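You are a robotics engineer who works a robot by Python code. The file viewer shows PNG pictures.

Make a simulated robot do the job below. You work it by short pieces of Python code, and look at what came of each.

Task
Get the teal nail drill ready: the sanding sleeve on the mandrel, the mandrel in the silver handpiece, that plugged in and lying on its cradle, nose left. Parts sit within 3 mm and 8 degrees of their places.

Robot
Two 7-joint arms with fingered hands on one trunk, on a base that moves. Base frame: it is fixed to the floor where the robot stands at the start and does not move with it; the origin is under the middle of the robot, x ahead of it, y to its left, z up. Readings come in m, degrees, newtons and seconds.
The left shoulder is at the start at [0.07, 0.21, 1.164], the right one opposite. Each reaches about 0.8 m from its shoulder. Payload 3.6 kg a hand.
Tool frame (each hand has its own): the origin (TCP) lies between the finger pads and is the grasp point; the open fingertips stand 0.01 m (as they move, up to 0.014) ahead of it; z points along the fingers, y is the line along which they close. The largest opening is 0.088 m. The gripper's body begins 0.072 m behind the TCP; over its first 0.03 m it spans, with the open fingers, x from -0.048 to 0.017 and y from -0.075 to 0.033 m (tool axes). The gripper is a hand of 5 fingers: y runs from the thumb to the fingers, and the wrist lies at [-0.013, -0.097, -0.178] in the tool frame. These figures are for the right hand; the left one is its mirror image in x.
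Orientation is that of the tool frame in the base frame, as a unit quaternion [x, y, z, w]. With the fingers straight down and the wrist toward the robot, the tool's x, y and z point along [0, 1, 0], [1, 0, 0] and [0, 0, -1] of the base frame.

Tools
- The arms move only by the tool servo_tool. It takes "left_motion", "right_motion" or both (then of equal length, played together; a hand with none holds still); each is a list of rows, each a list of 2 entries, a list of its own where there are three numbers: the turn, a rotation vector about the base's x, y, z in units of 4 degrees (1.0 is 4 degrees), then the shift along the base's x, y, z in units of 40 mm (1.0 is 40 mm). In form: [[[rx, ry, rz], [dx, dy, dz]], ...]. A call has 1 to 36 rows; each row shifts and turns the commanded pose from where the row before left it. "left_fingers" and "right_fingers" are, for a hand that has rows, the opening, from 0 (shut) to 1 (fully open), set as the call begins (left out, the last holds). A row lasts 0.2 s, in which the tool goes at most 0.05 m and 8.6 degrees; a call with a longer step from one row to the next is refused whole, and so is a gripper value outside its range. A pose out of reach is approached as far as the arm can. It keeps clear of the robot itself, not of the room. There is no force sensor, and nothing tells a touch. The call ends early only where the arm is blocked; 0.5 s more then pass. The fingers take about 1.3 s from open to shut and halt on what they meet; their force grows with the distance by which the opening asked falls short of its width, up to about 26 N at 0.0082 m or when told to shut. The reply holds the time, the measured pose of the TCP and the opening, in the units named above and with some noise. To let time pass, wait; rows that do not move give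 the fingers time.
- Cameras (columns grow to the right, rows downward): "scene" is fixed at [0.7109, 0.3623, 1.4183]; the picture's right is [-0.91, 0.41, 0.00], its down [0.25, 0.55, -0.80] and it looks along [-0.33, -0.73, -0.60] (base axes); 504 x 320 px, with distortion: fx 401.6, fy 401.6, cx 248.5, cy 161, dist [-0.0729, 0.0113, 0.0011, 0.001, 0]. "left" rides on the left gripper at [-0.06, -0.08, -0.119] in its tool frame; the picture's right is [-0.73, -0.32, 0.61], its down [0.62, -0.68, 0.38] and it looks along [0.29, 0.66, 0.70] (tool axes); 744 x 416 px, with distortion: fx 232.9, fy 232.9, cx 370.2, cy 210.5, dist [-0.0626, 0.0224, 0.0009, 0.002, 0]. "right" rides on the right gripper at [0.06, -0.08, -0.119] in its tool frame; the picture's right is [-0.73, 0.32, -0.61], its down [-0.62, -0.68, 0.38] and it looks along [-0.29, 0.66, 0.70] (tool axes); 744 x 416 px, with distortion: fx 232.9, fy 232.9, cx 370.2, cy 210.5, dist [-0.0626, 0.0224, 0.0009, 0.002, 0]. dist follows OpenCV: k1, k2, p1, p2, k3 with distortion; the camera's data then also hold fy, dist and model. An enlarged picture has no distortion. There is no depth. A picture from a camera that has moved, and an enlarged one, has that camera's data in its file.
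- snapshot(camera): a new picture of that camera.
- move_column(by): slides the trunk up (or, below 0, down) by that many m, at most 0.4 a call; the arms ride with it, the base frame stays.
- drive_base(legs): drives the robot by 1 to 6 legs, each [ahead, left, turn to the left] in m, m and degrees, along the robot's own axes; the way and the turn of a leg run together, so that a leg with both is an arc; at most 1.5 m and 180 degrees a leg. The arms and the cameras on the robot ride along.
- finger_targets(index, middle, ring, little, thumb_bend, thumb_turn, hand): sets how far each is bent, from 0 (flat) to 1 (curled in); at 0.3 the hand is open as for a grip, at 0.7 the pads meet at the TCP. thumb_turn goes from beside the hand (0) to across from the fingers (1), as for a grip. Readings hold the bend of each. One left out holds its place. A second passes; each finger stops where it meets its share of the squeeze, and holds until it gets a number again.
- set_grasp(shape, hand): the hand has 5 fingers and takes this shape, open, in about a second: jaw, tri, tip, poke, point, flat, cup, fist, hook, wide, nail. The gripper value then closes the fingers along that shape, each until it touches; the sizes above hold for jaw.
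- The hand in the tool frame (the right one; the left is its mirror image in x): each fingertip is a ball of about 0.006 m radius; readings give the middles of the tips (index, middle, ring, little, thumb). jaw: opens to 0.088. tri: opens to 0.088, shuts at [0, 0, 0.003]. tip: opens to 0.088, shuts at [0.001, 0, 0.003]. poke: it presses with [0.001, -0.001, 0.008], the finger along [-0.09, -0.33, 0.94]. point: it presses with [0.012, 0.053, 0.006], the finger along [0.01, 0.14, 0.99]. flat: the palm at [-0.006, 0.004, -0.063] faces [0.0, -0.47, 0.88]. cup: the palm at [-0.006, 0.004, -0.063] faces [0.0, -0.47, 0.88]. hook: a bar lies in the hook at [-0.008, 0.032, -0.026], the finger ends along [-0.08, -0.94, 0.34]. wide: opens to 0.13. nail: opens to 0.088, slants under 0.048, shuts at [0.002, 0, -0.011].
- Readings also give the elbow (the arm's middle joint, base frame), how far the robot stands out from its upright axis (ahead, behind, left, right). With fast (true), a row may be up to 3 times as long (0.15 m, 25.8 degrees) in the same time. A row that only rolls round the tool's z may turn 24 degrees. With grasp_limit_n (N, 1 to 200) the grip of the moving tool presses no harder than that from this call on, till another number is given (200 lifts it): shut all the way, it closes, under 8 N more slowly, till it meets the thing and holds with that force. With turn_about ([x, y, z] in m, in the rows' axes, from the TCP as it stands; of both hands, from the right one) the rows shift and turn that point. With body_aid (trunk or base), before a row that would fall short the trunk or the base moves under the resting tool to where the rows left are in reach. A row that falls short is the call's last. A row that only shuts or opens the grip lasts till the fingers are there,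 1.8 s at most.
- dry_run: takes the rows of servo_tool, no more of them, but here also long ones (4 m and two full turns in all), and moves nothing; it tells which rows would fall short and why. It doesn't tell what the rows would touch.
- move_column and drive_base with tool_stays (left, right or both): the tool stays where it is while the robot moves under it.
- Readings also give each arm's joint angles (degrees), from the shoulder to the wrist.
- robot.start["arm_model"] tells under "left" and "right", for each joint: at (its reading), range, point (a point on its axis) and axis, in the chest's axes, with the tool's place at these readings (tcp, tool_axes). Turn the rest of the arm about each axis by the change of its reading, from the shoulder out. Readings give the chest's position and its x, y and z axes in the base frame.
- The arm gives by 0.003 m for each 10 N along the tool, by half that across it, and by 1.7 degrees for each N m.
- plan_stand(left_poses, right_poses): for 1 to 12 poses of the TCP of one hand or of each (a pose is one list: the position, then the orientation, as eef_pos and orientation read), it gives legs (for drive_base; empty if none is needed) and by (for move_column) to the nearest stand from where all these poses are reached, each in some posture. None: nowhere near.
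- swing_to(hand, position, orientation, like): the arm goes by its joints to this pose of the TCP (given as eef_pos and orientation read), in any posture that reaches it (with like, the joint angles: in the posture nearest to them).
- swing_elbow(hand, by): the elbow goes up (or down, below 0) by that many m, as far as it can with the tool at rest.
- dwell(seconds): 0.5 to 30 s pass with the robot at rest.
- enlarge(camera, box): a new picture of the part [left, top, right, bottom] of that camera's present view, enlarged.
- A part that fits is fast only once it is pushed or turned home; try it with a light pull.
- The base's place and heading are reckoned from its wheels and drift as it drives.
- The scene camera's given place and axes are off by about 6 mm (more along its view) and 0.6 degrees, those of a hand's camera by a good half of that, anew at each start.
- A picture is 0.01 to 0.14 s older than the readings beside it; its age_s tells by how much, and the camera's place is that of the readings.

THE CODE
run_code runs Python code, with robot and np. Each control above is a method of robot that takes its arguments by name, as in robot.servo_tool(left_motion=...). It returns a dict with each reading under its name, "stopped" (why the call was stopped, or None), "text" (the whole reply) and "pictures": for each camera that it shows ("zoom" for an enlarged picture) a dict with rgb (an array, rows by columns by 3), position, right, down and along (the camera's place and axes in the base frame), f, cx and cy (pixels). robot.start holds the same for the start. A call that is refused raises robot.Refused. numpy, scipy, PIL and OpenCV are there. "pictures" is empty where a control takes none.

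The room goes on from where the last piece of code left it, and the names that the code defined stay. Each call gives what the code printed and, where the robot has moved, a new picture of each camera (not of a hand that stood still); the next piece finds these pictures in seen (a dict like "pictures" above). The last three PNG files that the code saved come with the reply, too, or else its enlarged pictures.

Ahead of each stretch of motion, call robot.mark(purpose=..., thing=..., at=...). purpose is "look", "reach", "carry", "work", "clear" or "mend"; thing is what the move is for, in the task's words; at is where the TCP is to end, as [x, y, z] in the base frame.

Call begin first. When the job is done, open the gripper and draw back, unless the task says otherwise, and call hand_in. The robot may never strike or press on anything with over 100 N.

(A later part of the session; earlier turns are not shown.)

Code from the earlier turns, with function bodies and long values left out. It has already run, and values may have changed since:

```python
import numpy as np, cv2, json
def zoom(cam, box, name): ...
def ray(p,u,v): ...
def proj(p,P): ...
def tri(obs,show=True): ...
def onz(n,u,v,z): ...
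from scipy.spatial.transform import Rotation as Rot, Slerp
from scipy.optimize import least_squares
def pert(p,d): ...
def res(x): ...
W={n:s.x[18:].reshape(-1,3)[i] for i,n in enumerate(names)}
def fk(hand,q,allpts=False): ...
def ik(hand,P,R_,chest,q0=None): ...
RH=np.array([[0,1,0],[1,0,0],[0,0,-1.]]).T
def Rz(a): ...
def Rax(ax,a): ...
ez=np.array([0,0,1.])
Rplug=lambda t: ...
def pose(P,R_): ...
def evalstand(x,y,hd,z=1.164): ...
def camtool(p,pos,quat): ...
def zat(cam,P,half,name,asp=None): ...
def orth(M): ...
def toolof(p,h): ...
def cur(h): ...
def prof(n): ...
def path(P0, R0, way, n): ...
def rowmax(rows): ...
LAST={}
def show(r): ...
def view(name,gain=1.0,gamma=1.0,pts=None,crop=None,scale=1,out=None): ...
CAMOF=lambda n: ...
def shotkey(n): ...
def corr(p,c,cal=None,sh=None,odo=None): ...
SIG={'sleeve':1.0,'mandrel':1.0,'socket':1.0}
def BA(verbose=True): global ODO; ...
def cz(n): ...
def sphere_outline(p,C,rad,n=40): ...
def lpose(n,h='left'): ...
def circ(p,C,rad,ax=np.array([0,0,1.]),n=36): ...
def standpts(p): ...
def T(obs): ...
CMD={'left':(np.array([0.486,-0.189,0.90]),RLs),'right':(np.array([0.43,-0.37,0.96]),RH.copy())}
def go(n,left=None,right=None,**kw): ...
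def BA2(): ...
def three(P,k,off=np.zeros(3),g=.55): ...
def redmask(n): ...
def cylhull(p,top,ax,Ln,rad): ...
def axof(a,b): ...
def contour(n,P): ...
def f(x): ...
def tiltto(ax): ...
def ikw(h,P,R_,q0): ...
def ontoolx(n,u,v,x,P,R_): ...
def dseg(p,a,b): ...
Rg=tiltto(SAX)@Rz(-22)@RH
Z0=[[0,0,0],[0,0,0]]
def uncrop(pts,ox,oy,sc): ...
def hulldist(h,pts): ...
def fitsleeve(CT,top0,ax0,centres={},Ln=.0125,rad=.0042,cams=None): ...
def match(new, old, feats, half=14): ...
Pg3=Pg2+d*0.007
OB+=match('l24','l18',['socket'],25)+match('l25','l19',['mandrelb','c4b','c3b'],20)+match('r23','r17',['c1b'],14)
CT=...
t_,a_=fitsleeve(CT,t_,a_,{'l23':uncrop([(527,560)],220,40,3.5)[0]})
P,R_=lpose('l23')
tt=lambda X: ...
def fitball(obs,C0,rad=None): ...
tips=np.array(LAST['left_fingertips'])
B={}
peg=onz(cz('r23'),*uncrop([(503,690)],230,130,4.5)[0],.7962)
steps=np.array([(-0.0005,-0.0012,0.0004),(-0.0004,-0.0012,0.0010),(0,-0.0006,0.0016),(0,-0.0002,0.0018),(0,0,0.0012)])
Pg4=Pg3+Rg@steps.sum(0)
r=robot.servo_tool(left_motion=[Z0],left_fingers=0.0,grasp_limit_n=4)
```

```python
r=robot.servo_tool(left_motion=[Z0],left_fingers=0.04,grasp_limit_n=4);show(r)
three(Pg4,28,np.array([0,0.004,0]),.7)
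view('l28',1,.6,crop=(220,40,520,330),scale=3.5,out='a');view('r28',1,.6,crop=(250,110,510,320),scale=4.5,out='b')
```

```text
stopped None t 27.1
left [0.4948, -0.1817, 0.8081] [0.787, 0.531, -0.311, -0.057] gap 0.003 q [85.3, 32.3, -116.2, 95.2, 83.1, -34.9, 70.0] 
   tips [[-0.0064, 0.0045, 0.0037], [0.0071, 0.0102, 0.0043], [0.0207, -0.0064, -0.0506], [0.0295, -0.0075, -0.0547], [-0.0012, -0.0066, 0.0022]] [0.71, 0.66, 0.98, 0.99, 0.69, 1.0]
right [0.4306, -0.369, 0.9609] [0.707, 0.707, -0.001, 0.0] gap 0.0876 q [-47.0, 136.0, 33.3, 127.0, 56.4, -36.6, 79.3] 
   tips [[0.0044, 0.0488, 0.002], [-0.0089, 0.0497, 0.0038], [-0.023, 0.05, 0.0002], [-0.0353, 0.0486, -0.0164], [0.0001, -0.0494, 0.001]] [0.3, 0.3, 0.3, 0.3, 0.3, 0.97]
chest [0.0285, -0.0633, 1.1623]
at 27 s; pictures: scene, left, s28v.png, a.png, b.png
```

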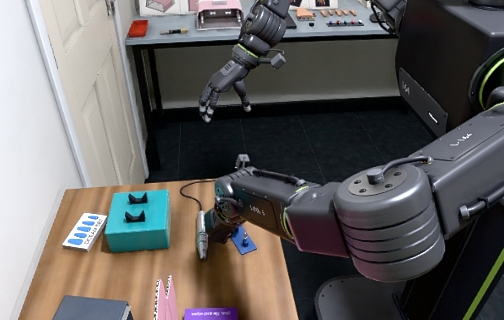

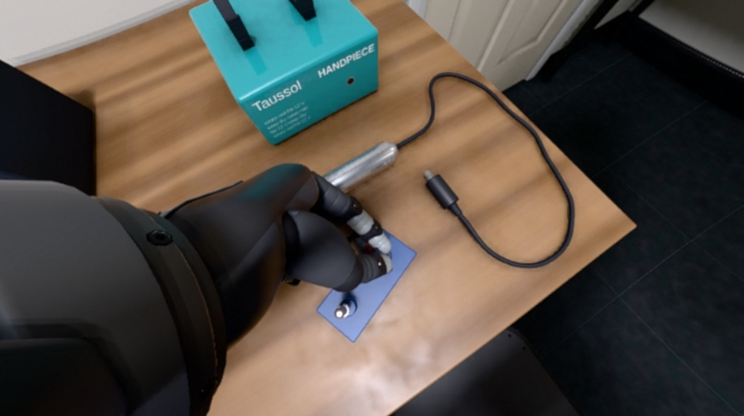

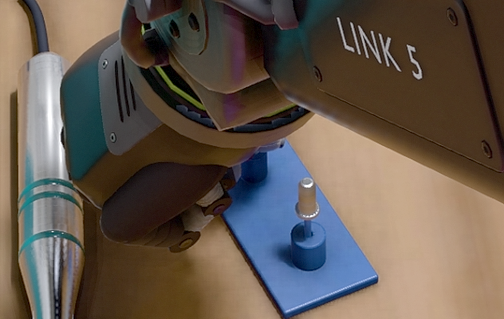

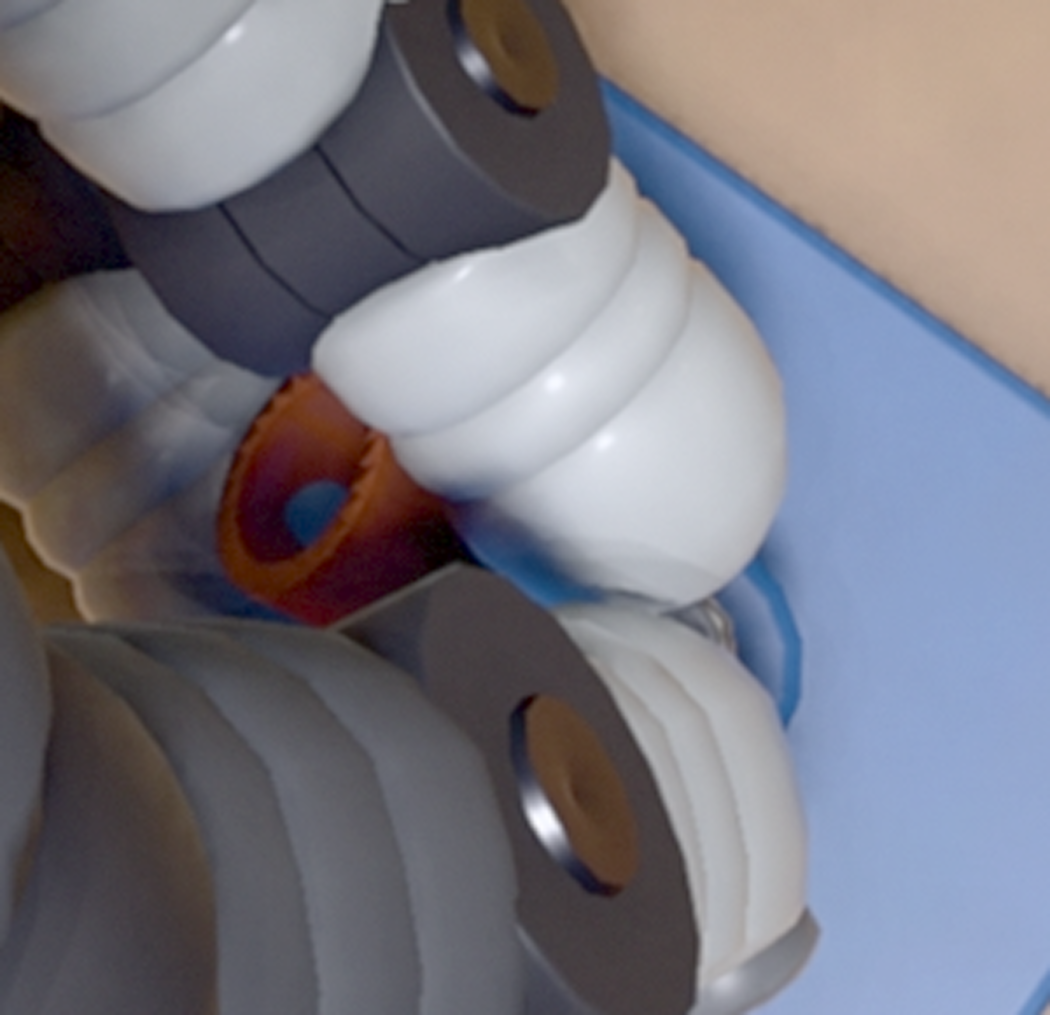

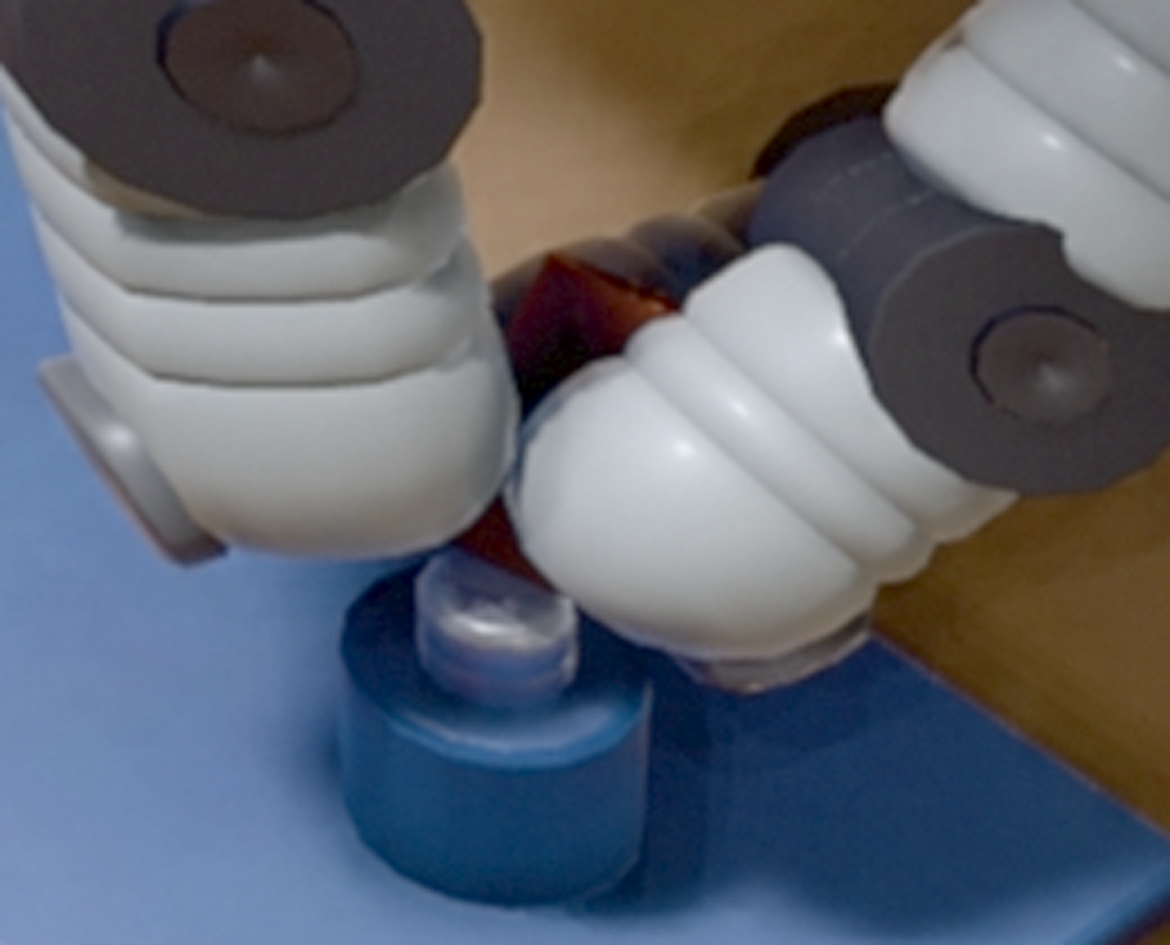

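```python
zat('left',W['socket']+[-0.04,0,0.0],75,'l29');zat('left',np.array([0.489,-0.14,0.80]),62,'l30')
OB+=match('l29','l18',['socket'],25)+match('l30','l19',['mandrelb','c4b','c3b'],20)+match('r28','r17',['c1b'],14)
BA(False)
def curvedist(c,pts):
    c=np.array(c);a=c;b=np.roll(c,-1,0);e=b-a;t=np.clip(np.einsum('pij,ij->pi',pts[:,None]-a[None],e)/(e*e).sum(1),0,1)
    return np.linalg.norm(pts[:,None]-a[None]-t[...,None]*e[None],axis=2).min(1)
def fitsl(items,top0,ax0,Ln=.0125,rad=.0042,cams=None):
    B=tiltto(ax0) if ax0[2]<0.99999 else np.eye(3)
    cams=cams or {n:cz(n) for n,_,_ in items}
    def f(x):
        ax=B@axof(*x[3:5]);r=[]
        for n,kind,c in items:
            p=cams[n]
            if kind=='hull': r+=list(hulldist(cylhull(p,x[:3],ax,Ln,rad),c))
            else:
                C,rr={'ti':(x[:3],.0031),'to':(x[:3],rad),'bi':(x[:3]-ax*Ln,.0031),'bo':(x[:3]-ax*Ln,rad)}[kind]
                r+=list(hulldist(cv2.convexHull(np.array(circ(p,C,rr,ax,64),np.float32)),c))
        return np.array(r)
    s=least_squares(f,np.r_[top0,0,0],x_scale=[.001]*3+[.1,.1],jac=lambda x:np.array([(f(x+d)-f(x-d))/(2*d.max()) for d in np.diag([2e-5]*3+[2e-3]*2)]).T,loss='soft_l1')
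    sd=np.sqrt(np.diag(np.linalg.inv(s.jac.T@s.jac)))
    print('rms',np.sqrt(np.mean(s.fun**2)).round(2),'sd',sd[:3]*1000,np.degrees(sd[3:]));return s.x[:3],B@axof(*s.x[3:5])
uc=lambda p:uncrop(p,220,40,3.5);ur=lambda p:uncrop(p,250,110,4.5)
items=[('l28','hull',uc([(218,530),(228,480),(255,420),(295,378),(235,575),(270,602),(325,625)])),
('l28','ti',uc([(238,515),(250,460),(280,412),(250,550),(285,560),(330,520),(362,465)])),
('r28','hull',ur([(552,254),(610,277),(672,303),(530,292),(510,330),(458,544),(500,565),(545,586)]))]
t_,a_=fitsl(items,t_,a_)
P,R_=lpose('l28');tt=lambda X:R_.T@(X-P)
print('TCP',P);print('world',t_,a_,np.degrees(np.arccos(a_[2])));print('tool top',tt(t_),'bottom',tt(t_-a_*.0125),'axis',R_.T@a_)
def slpts(p,t_,a_): return circ(p,t_,.0042,a_)+circ(p,t_,.0031,a_)+circ(p,t_-a_*.0125,.0042,a_)
view('l28',1,.6,slpts(cz('l28'),t_,a_),crop=(250,110,460,270),scale=4,out='a');view('r28',1,.6,slpts(cz('r28'),t_,a_),crop=(300,130,460,290),scale=5,out='b')
```

```text
[('l29', 'socket', 195.96941536085706, 123.62213045505644)]
[('l30', 'mandrelb', 351.58787356723946, 242.29246456199616), ('l30', 'c4b', 220.90486140377453, 221.6995257917725), ('l30', 'c3b', 436.8438515905833, 412.2544673984058)]
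[('r28', 'c1b', 520.9943790398581, 299.3022231937818)]
rms 0.72 sd [0.069  0.0829 0.2038] [1.073  1.5458]
TCP [ 0.4943 -0.1799  0.8079]
world [ 0.502  -0.181   0.8045] [0.7445 0.234  0.6253] 51.2937004156475
tool top [ 0.0024  0.008  -0.0013] bottom [0.0009 0.0051 0.0108] axis [ 0.1174  0.2302 -0.966 ]
at 27 s; pictures: l30.png, a.png, b.png
```

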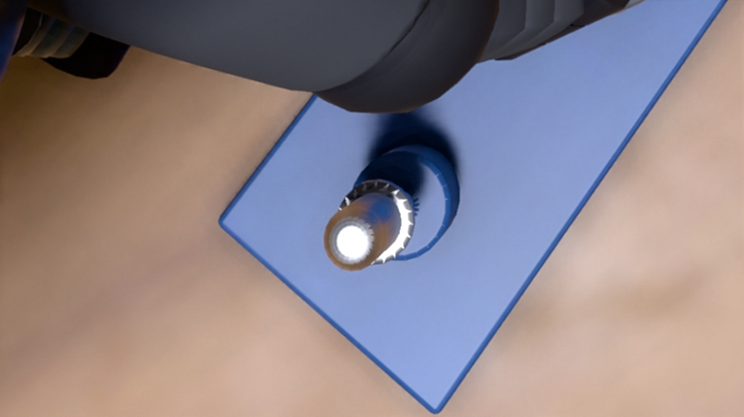

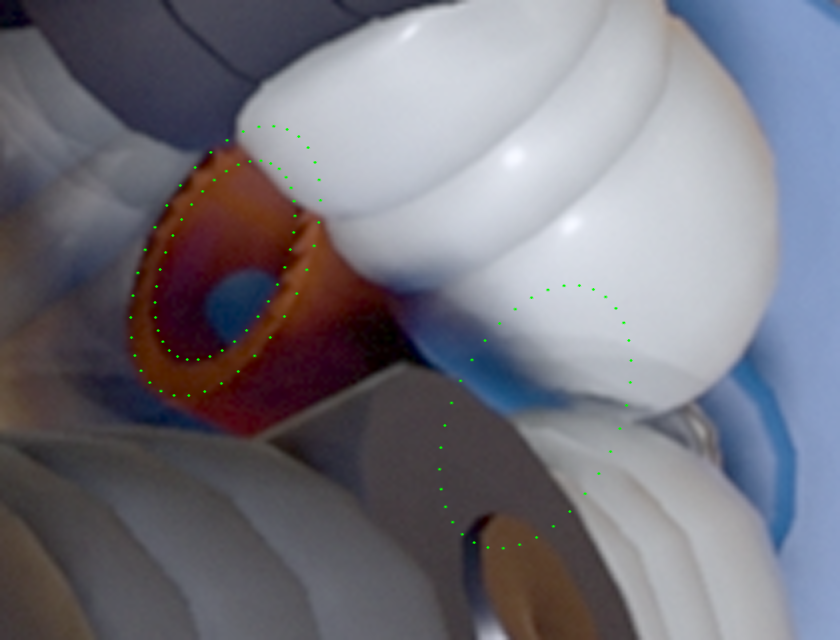

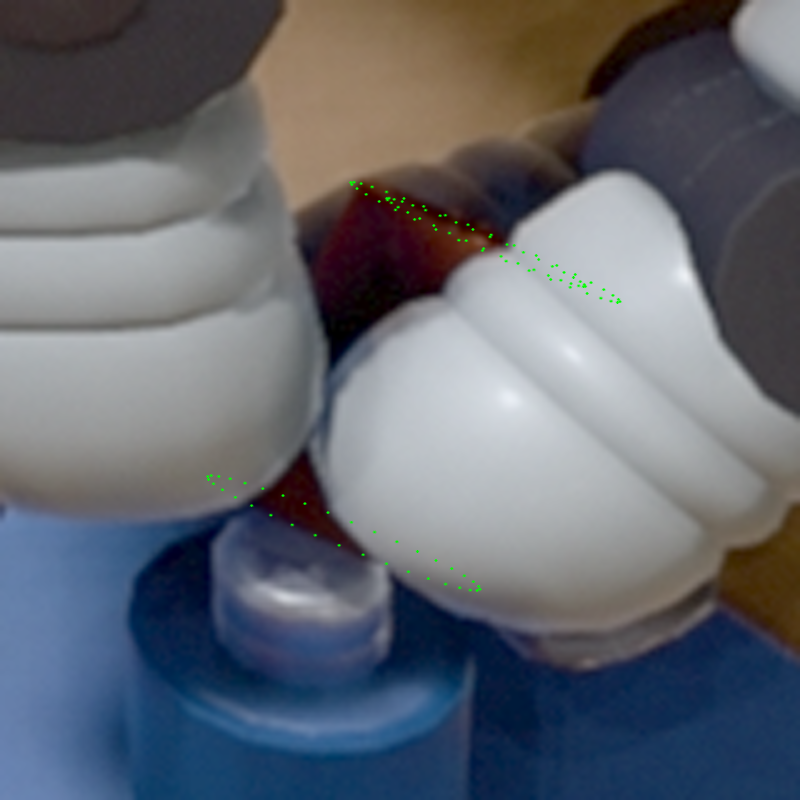

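```python
d=np.array([0.62,0.22,0.75]);d/=np.linalg.norm(d)
Pg5=Pg4+d*0.004
robot.mark(purpose='carry',thing='sanding sleeve',at=list(map(float,Pg5)))
r=go(2,left=[(Pg5,Rg)])
three(Pg5,31,np.array([0,0.004,0]),.7)
view('l31',1,.6,crop=(220,40,520,330),scale=3.5,out='a');view('r31',1,.6,crop=(250,110,510,320),scale=4.5,out='b')
```

```text
left max row [0.002 0.   ]
stopped None t 28.3
left [0.4968, -0.1794, 0.8092] [0.787, 0.531, -0.311, -0.057] gap 0.0031 q [85.6, 32.6, -116.0, 95.2, 83.7, -35.2, 69.4] 
   tips [[-0.007, 0.0045, 0.0024], [0.0079, 0.0096, 0.0031], [0.0207, -0.0064, -0.0506], [0.0295, -0.0075, -0.0547], [-0.0012, -0.0066, 0.0022]] [0.71, 0.67, 0.98, 0.99, 0.69, 1.0]
right [0.4307, -0.369, 0.9609] [0.707, 0.707, -0.001, 0.0] gap 0.0876 q [-47.0, 136.0, 33.3, 127.0, 56.4, -36.6, 79.3] 
   tips [[0.0044, 0.0488, 0.002], [-0.0089, 0.0497, 0.0038], [-0.023, 0.05, 0.0002], [-0.0353, 0.0486, -0.0164], [0.0001, -0.0494, 0.001]] [0.3, 0.3, 0.3, 0.3, 0.3, 0.97]
chest [0.0285, -0.0634, 1.1623]
at 29 s; pictures: scene, s31v.png, a.png, b.png
```

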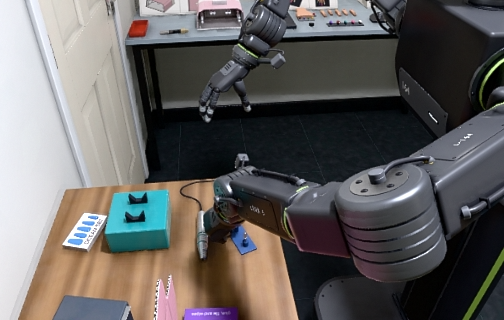

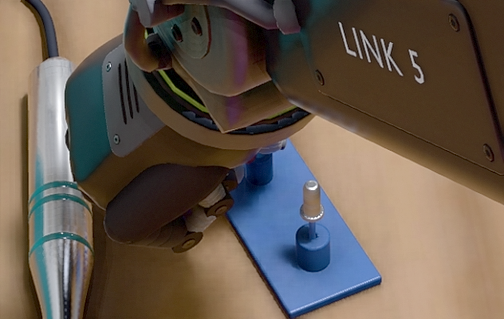

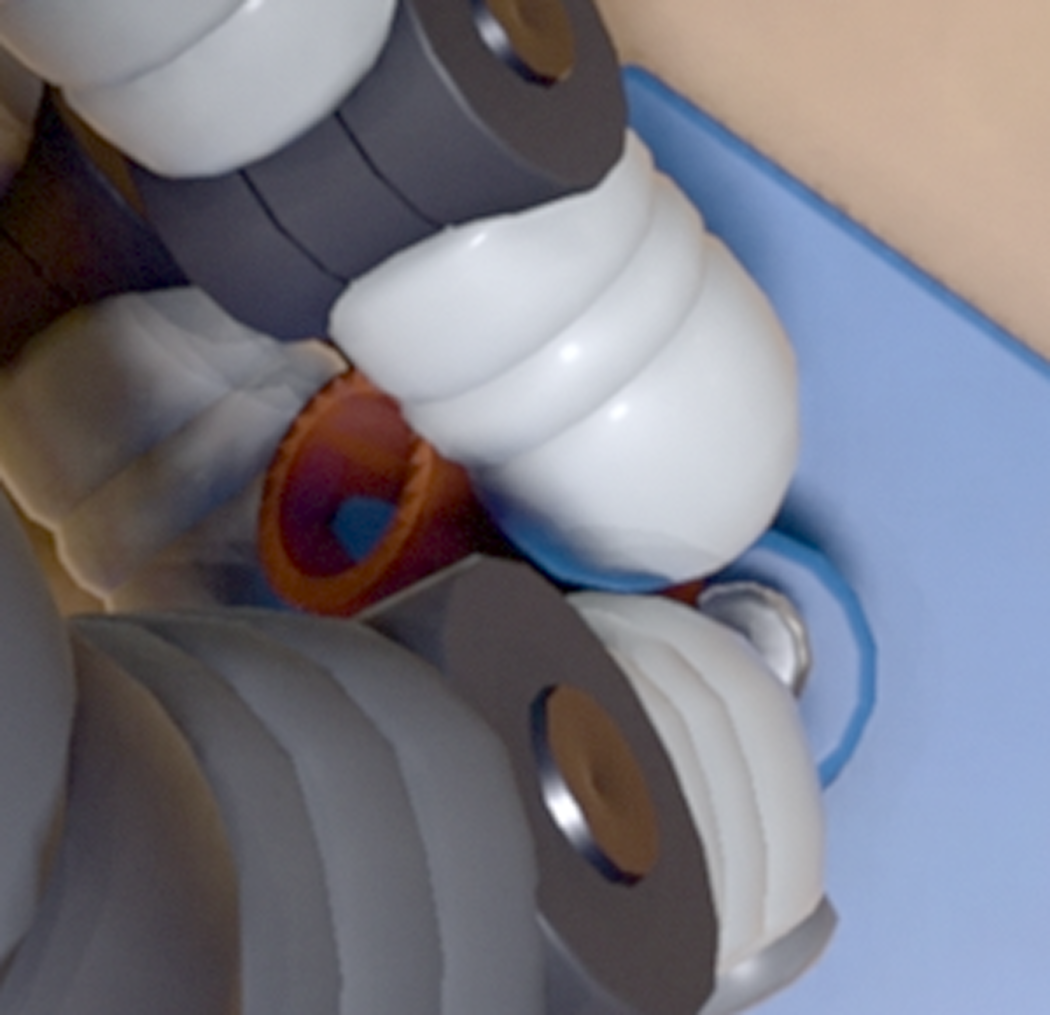

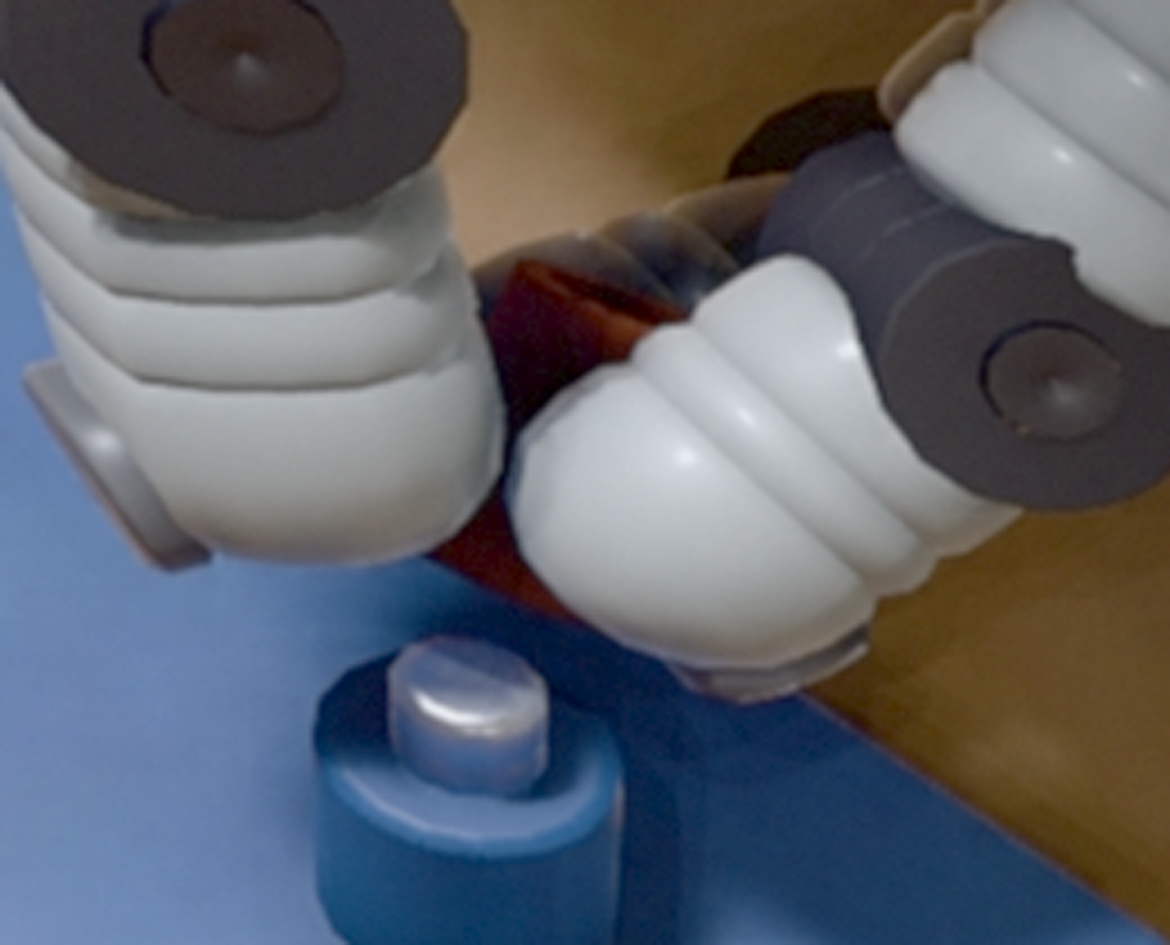

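```python
zat('left',W['socket']+[-0.04,0,0.0],75,'l32');zat('left',np.array([0.489,-0.14,0.80]),62,'l33')
OB+=match('l32','l18',['socket'],25)+match('l33','l19',['mandrelb','c4b','c3b'],20)+match('r31','r17',['c1b'],14)
BA(False)
items=[('l31','hull',uc([(258,530),(266,475),(295,420),(345,372),(268,575),(300,606)])),
('l31','ti',uc([(279,520),(290,460),(325,412),(365,393),(288,558),(318,577),(360,560),(395,515),(414,455)])),
('r31','hull',ur([(522,260),(570,270),(630,292),(688,318),(503,292),(484,328),(428,555),(490,589),(560,618)])),
('r31','ti',ur([(545,272),(590,298),(640,320)]))]
t_,a_=fitsl(items,t_,a_)
P,R_=lpose('l31');tt=lambda X:R_.T@(X-P)
print('TCP',P,CMD['left'][0]);print('world',t_,a_,np.degrees(np.arccos(a_[2])));print('tool top',tt(t_),'bottom',tt(t_-a_*.0125),'axis',R_.T@a_)
view('l31',1,.6,slpts(cz('l31'),t_,a_),crop=(250,110,460,270),scale=4,out='a');view('r31',1,.6,slpts(cz('r31'),t_,a_),crop=(300,130,460,290),scale=5,out='b')
print(W['mandrelb'])
```

```text
[('l32', 'socket', 194.89439053047641, 121.99604164790867)]
[('l33', 'mandrelb', 360.12783614752345, 230.280731845579), ('l33', 'c4b', 225.5607429312592, 209.631400474663), ('l33', 'c3b', 439.27157401424216, 397.7147885259367)]
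[('r31', 'c1b', 522.5971752218976, 307.0422789189803)]
rms 0.85 sd [0.0555 0.0609 0.1688] [0.9869 1.5414]
TCP [ 0.4967 -0.1798  0.8097] [ 0.4955 -0.1814  0.8101]
world [ 0.503  -0.1804  0.8091] [0.6822 0.2454 0.6887] 46.47100915302212
tool top [ 0.0012  0.0056 -0.0028] bottom [0.0002 0.0037 0.0095] axis [ 0.0831  0.1517 -0.9849]
[ 0.4882 -0.1404  0.8224]
at 29 s; pictures: l33.png, a.png, b.png
```

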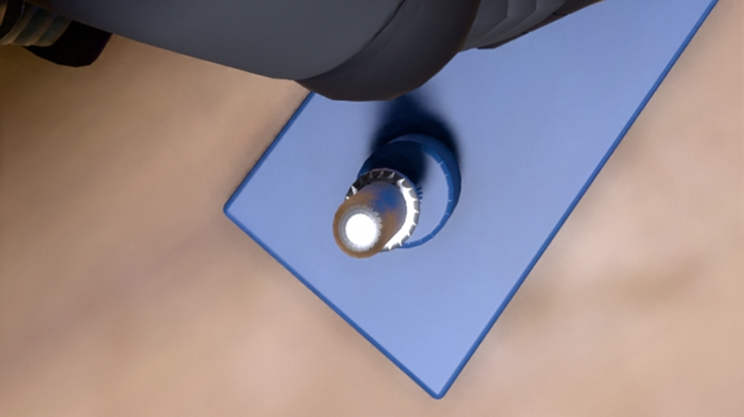

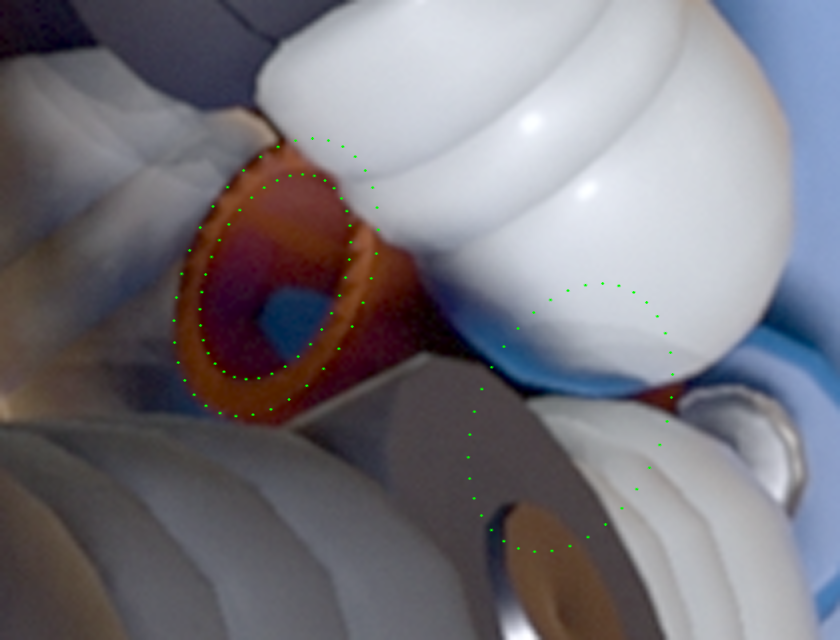

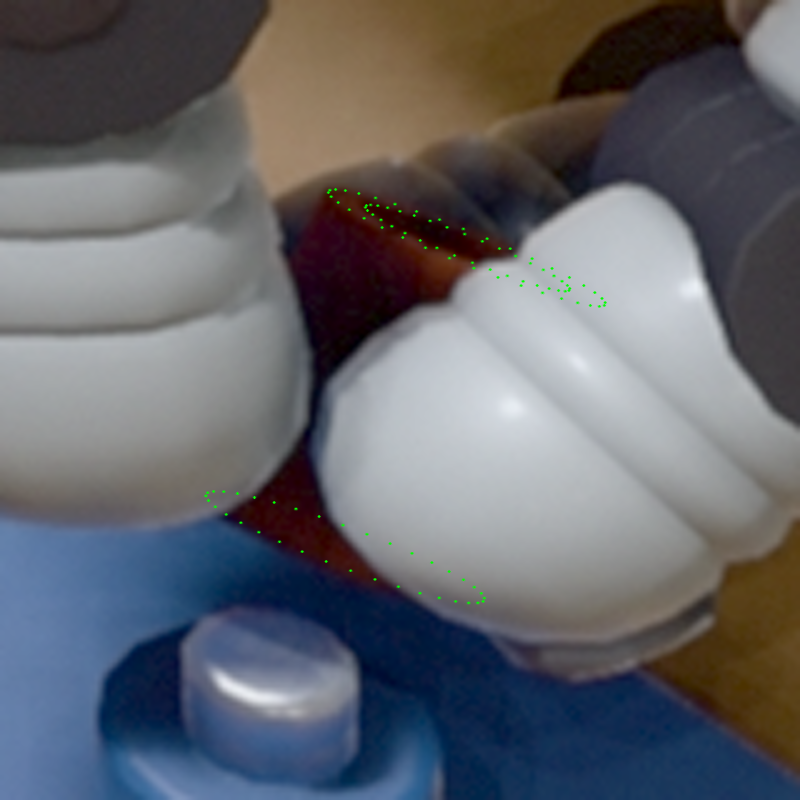

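```python
a_t=R_.T@a_;b_t=tt(t_-a_*.0125)
def align(R0,a_t,target):
    a=R0@a_t;c=np.cross(a,target);return Rax(c,np.degrees(np.arctan2(np.linalg.norm(c),a@target)))@R0
Rm=align(Rz(-45)@RH,a_t,ez)
CMD['left']=((P+CMD['left'][0])/2,Rg)
Pm=W['mandrelb']+[0,0,0.005]-Rm@b_t
Rmid=Slerp([0,1],Rot.from_matrix([Rg,Rm]))([.35,.9]).as_matrix()
robot.mark(purpose='carry',thing='sanding sleeve',at=list(map(float,Pm)))
r=go(14,left=[(CMD['left'][0]+[0.002,0.002,0.028],Rmid[0]),(Pm+[0,-0.004,0.013],Rmid[1]),(Pm,Rm)])
three(W['mandrelb']+[0,0,.003],34,np.array([0,-0.005,-0.004]),.6)
```

```text
left max row [0.0111 6.292 ]
stopped None t 32.6
left [0.4841, -0.1382, 0.8364] [0.921, 0.381, 0.064, 0.054] gap 0.0034 q [88.8, 38.1, -123.5, 123.7, 15.2, -56.7, 91.0] 
   tips [[-0.0063, 0.0044, 0.0029], [0.0082, 0.0092, 0.0034], [0.0207, -0.0064, -0.0506], [0.0295, -0.0075, -0.0547], [-0.002, -0.0086, 0.0027]] [0.71, 0.67, 0.98, 0.99, 0.69, 1.0]
right [0.4306, -0.3689, 0.9609] [0.707, 0.707, -0.001, 0.0] gap 0.0876 q [-47.5, 136.0, 33.4, 126.9, 55.9, -36.7, 79.5] 
   tips [[0.0044, 0.0488, 0.002], [-0.0089, 0.0497, 0.0038], [-0.023, 0.05, 0.0002], [-0.0353, 0.0486, -0.0164], [0.0001, -0.0494, 0.001]] [0.3, 0.3, 0.3, 0.3, 0.3, 0.97]
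chest [0.0278, -0.0637, 1.1636]
at 33 s; pictures: scene, left, l34v.png, r34v.png, s34v.png
```

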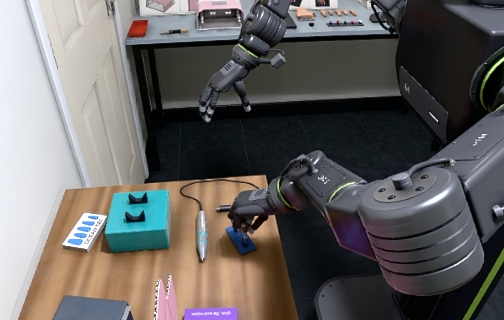

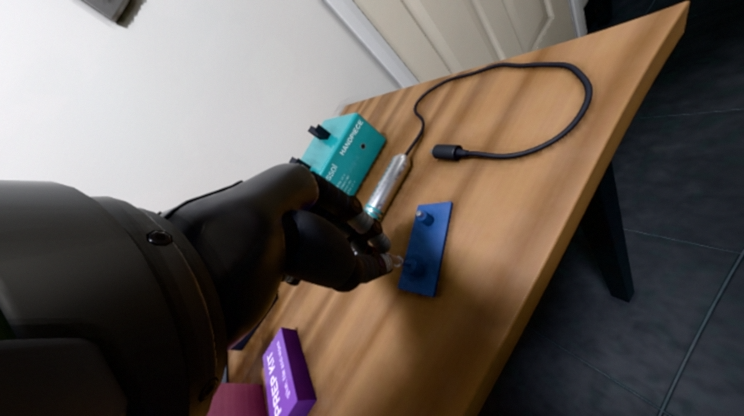

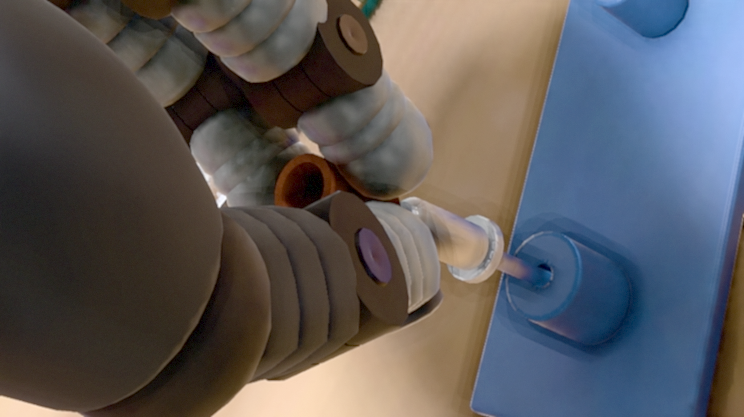

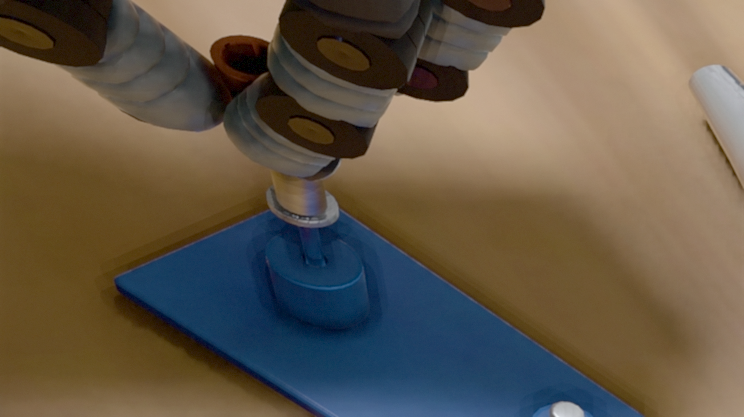

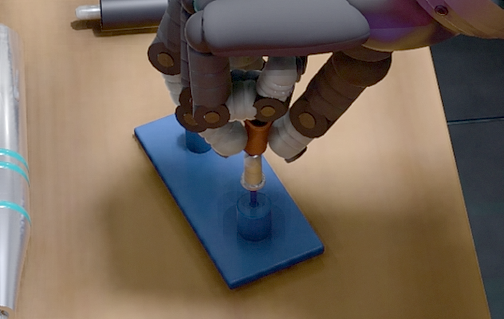

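```python
view('l34',1,.8,crop=(260,130,580,320),scale=3.5,out='a');view('r34',1,.6,crop=(180,10,380,300),scale=3.5,out='b');view('s34',1,.7,crop=(215,100,300,225),scale=8,out='c')
```

```text
at 33 s; pictures: a.png, b.png, c.png
```

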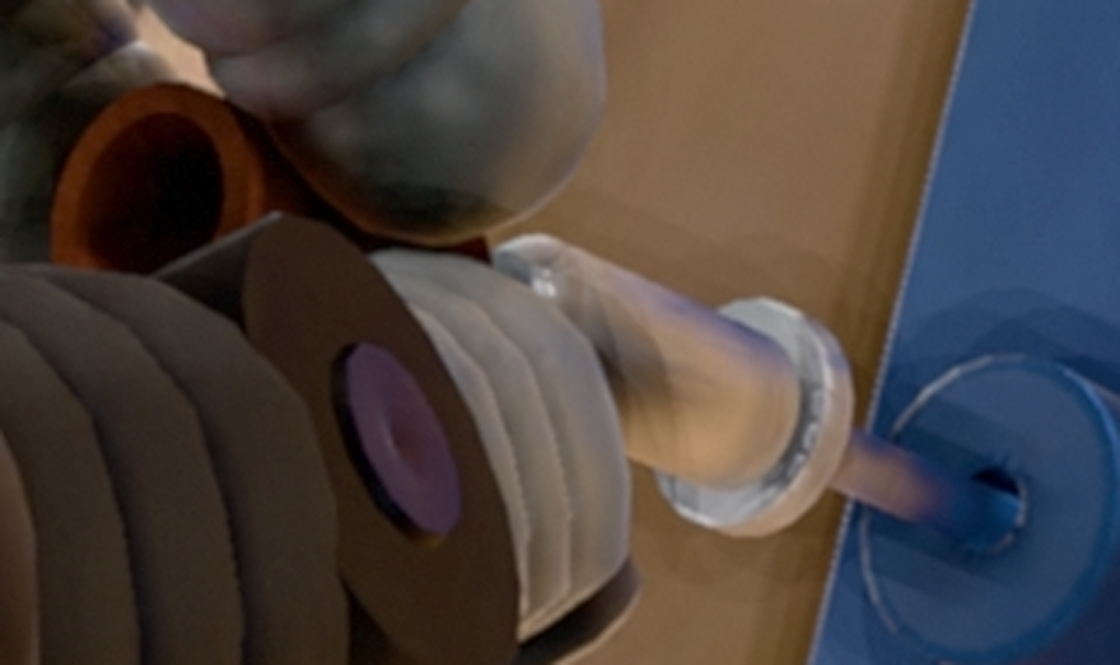

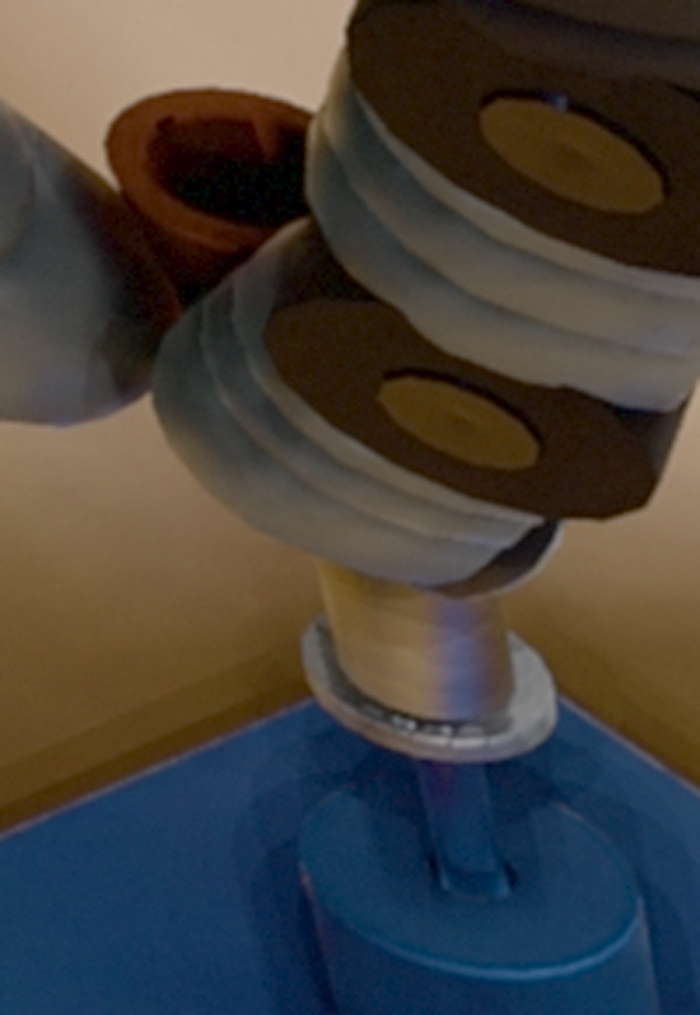

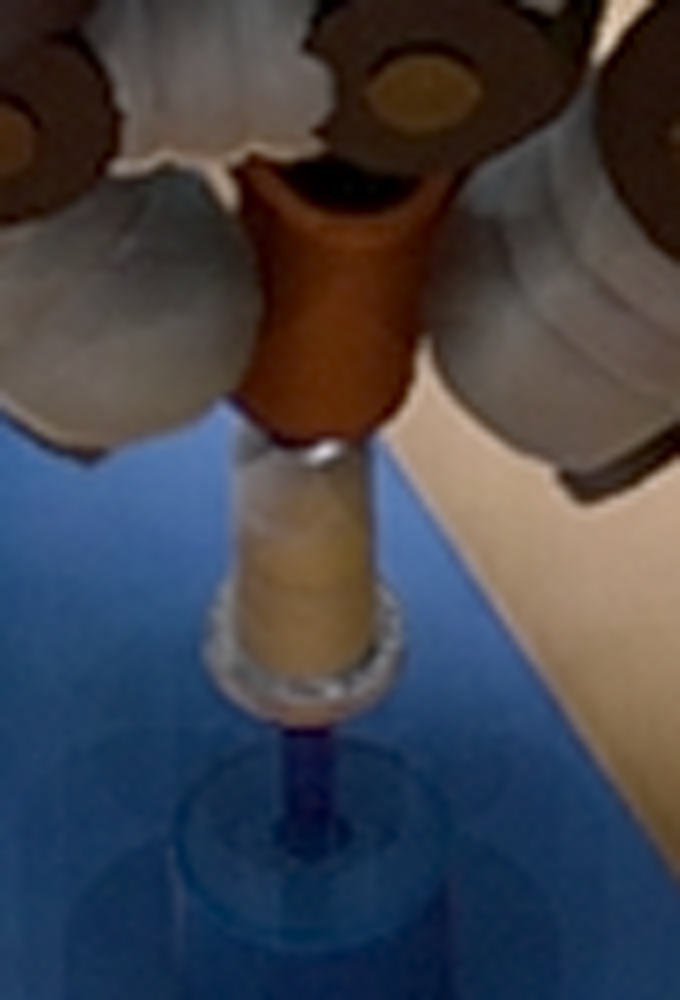

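```python
ul=lambda p:uncrop(p,260,130,3.5);ur=lambda p:uncrop(p,180,10,3.5);us=lambda p:uncrop(p,215,100,8)
OB+=[('l34','flb',*ul([(746,413)])[0]),('r34','flb',*ur([(429,676)])[0]),('s34','flb',*us([(304,638)])[0]),
('l34','hob',*ul([(990,512)])[0]),('r34','hob',*ur([(472,872)])[0]),('s34','hob',*us([(313,838)])[0]),('r34','c3b',115,280),('l34','c4b',472,409),
('l16','flb',387,202),('l16','hob',446,197),('s14','flb',288.5,191),('s14','hob',289.3,216.5)]
SIG.update(flb=1.0,hob=1.0)
BA(False)
print(W['mandrelb'],W['flb'],W['hob'])
for n in('l34','r34','s34'):print(n,[ (f,(proj(cz(n),W[f])-[u,v]).round(1)) for m,f,u,v in OB if m==n])
items=[('l34','to',ul([(51,240),(60,185),(95,125),(130,95),(165,82),(215,95),(250,140),(265,195)])),
('l34','ti',ul([(76,215),(100,155),(140,120),(175,112),(208,135),(222,185),(215,228),(90,258)])),
('l34','hull',ul([(488,243)])),
('r34','to',ur([(106,148),(120,113),(160,94),(205,88),(260,95),(305,113),(120,185),(160,225)])),
('r34','ti',ur([(148,150),(165,120),(215,116),(265,122),(170,195),(220,217),(270,226)])),
('s34','hull',us([(232,398),(255,427),(300,446),(350,440),(390,417),(412,380),(420,335),(238,190)])),
('s34','ti',us([(283,172),(310,203),(350,213),(390,205),(420,178)]))]
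t_,a_=fitsl(items,W['mandrelb']+[0,0,.0175],np.array([0,0,1.]))
P,R_=lpose('l34');tt=lambda X:R_.T@(X-P)
MAX=W['mandrelb']-W['flb'];MAX/=np.linalg.norm(MAX);M2=W['mandrelb']-W['hob'];M2/=np.linalg.norm(M2)
print('TCP',P,CMD['left'][0]);print('sleeve top',t_,'bottom',t_-a_*.0125,'axis',a_,np.degrees(np.arccos(a_[2])));print('mandrel top',W['mandrelb'],MAX,M2)
print('tool top',tt(t_),'bottom',tt(t_-a_*.0125),'axis',R_.T@a_)
def mpts(p): return circ(p,W['mandrelb'],.0018,MAX,16)+circ(p,W['mandrelb']-MAX*.0012,.003,MAX,24)+circ(p,W['flb'],.004,MAX)
view('l34',1,.8,slpts(cz('l34'),t_,a_)+mpts(cz('l34')),crop=(260,130,580,320),scale=3.5,out='a');view('r34',1,.6,slpts(cz('r34'),t_,a_)+mpts(cz('r34')),crop=(180,10,380,300),scale=3,out='b');view('s34',1,.7,slpts(cz('s34'),t_,a_)+mpts(cz('s34')),crop=(215,100,300,225),scale=7,out='c')
```

```text
[ 0.4879 -0.1404  0.8222] [ 0.4878 -0.1409  0.8084] [ 0.4873 -0.1416  0.7946]
l34 [('flb', array([-0.2,  0.7])), ('hob', array([ 0. , -0.4])), ('c4b', array([ 0. , -1.4]))]
r34 [('flb', array([ 0. , -0.2])), ('hob', array([-0.1,  0.2])), ('c3b', array([0.8, 0.6]))]
s34 [('flb', array([ 0.3, -0.2])), ('hob', array([-0.2,  0.4]))]
rms 1.02 sd [0.0697 0.0517 0.0641] [0.8393 1.0307]
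TCP [ 0.4833 -0.1375  0.836 ] [ 0.4839 -0.1375  0.8362]
sleeve top [ 0.4866 -0.1383  0.839 ] bottom [ 0.488  -0.1393  0.8266] axis [-0.1147  0.0777  0.9903] 7.9664020480373345
mandrel top [ 0.4879 -0.1404  0.8222] [0.0107 0.0357 0.9993] [0.022  0.0436 0.9988]
tool top [ 0.002   0.0033 -0.0023] bottom [0.0013 0.0031 0.0102] axis [ 0.0522  0.014  -0.9985]
at 33 s; pictures: a.png, b.png, c.png
```

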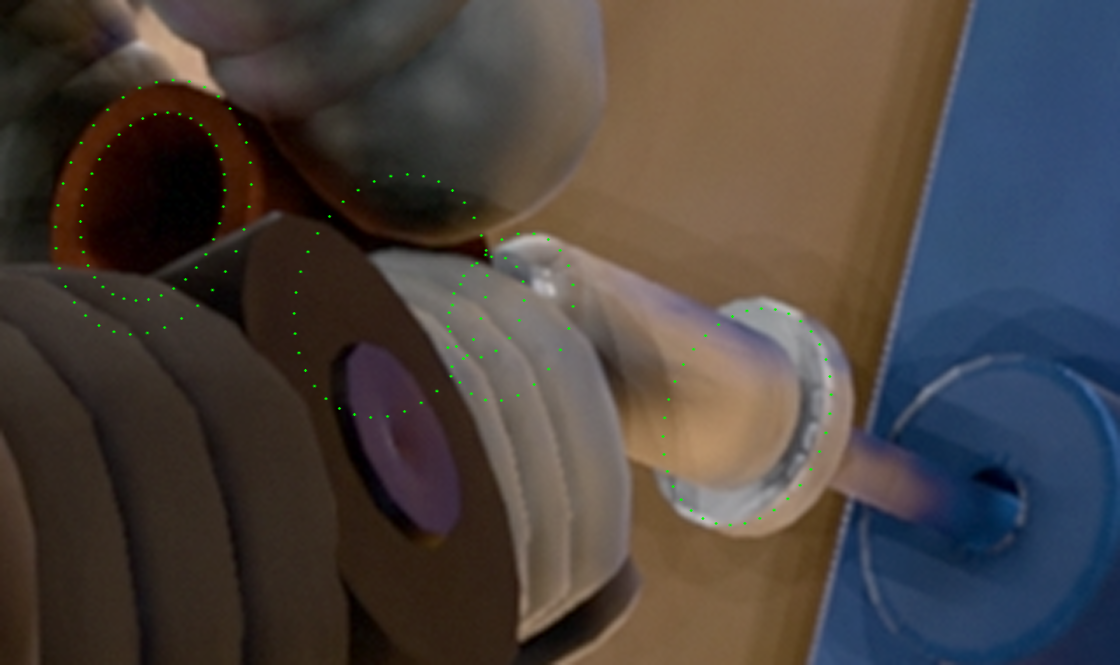

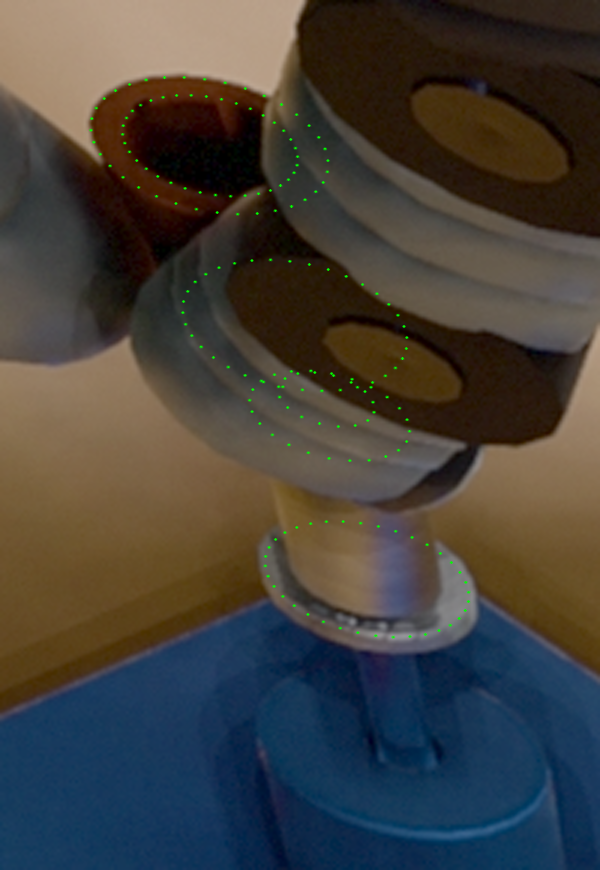

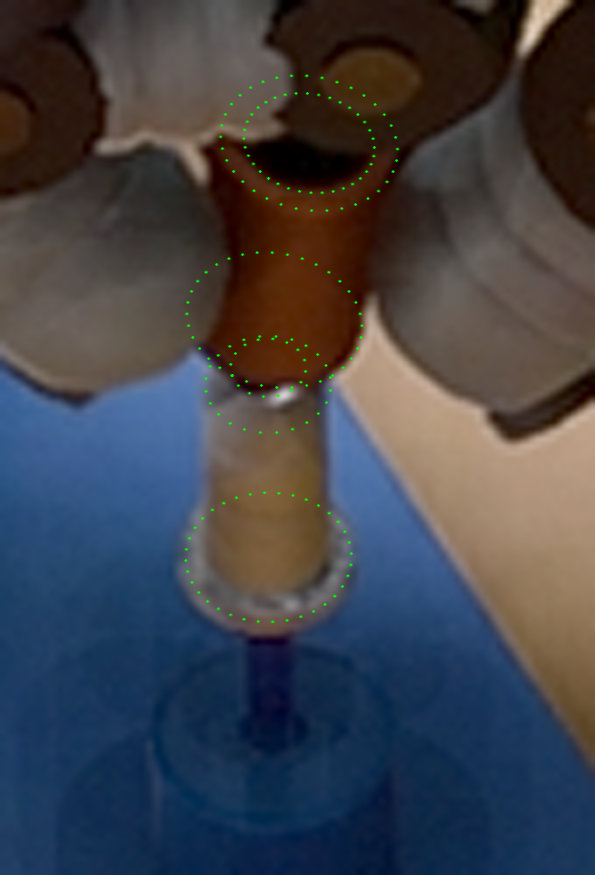

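```python
a_t=R_.T@a_;b_t=tt(t_-a_*.0125)
tax=np.array([0.012,0.03,1]);tax/=np.linalg.norm(tax)
Rm2=align(Rm,a_t,tax)
CMD['left']=(P.copy(),Rm)
Pm2=W['mandrelb']+tax*0.0012-Rm2@b_t
robot.mark(purpose='carry',thing='sanding sleeve',at=list(map(float,Pm2)))
r=go(4,left=[(Pm2,Rm2)])
three(W['mandrelb']+[0,0,.003],35,np.array([0,-0.005,-0.004]),.6)
view('l35',1,.8,crop=(260,130,580,320),scale=3.5,out='a');view('r35',1,.6,crop=(180,10,380,300),scale=3.5,out='b');view('s35',1,.7,crop=(215,100,300,225),scale=8,out='c')
```

```text
left max row [0.0012 3.0129]
stopped None t 35.0
left [0.4857, -0.1398, 0.8324] [0.924, 0.381, 0.015, 0.007] gap 0.0034 q [91.8, 36.5, -123.8, 119.6, 28.4, -50.3, 85.9] 
   tips [[-0.0063, 0.0044, 0.0029], [0.0082, 0.0092, 0.0034], [0.0207, -0.0064, -0.0506], [0.0295, -0.0075, -0.0547], [-0.002, -0.0086, 0.0027]] [0.71, 0.67, 0.98, 0.99, 0.69, 1.0]
right [0.4307, -0.3689, 0.9609] [0.707, 0.707, -0.001, 0.0] gap 0.0876 q [-47.5, 136.0, 33.4, 126.9, 55.9, -36.7, 79.5] 
   tips [[0.0044, 0.0488, 0.002], [-0.0089, 0.0497, 0.0038], [-0.023, 0.05, 0.0002], [-0.0353, 0.0486, -0.0164], [0.0001, -0.0494, 0.001]] [0.3, 0.3, 0.3, 0.3, 0.3, 0.97]
chest [0.0279, -0.0637, 1.1636]
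at 35 s; pictures: scene, left, a.png, b.png, c.png
```

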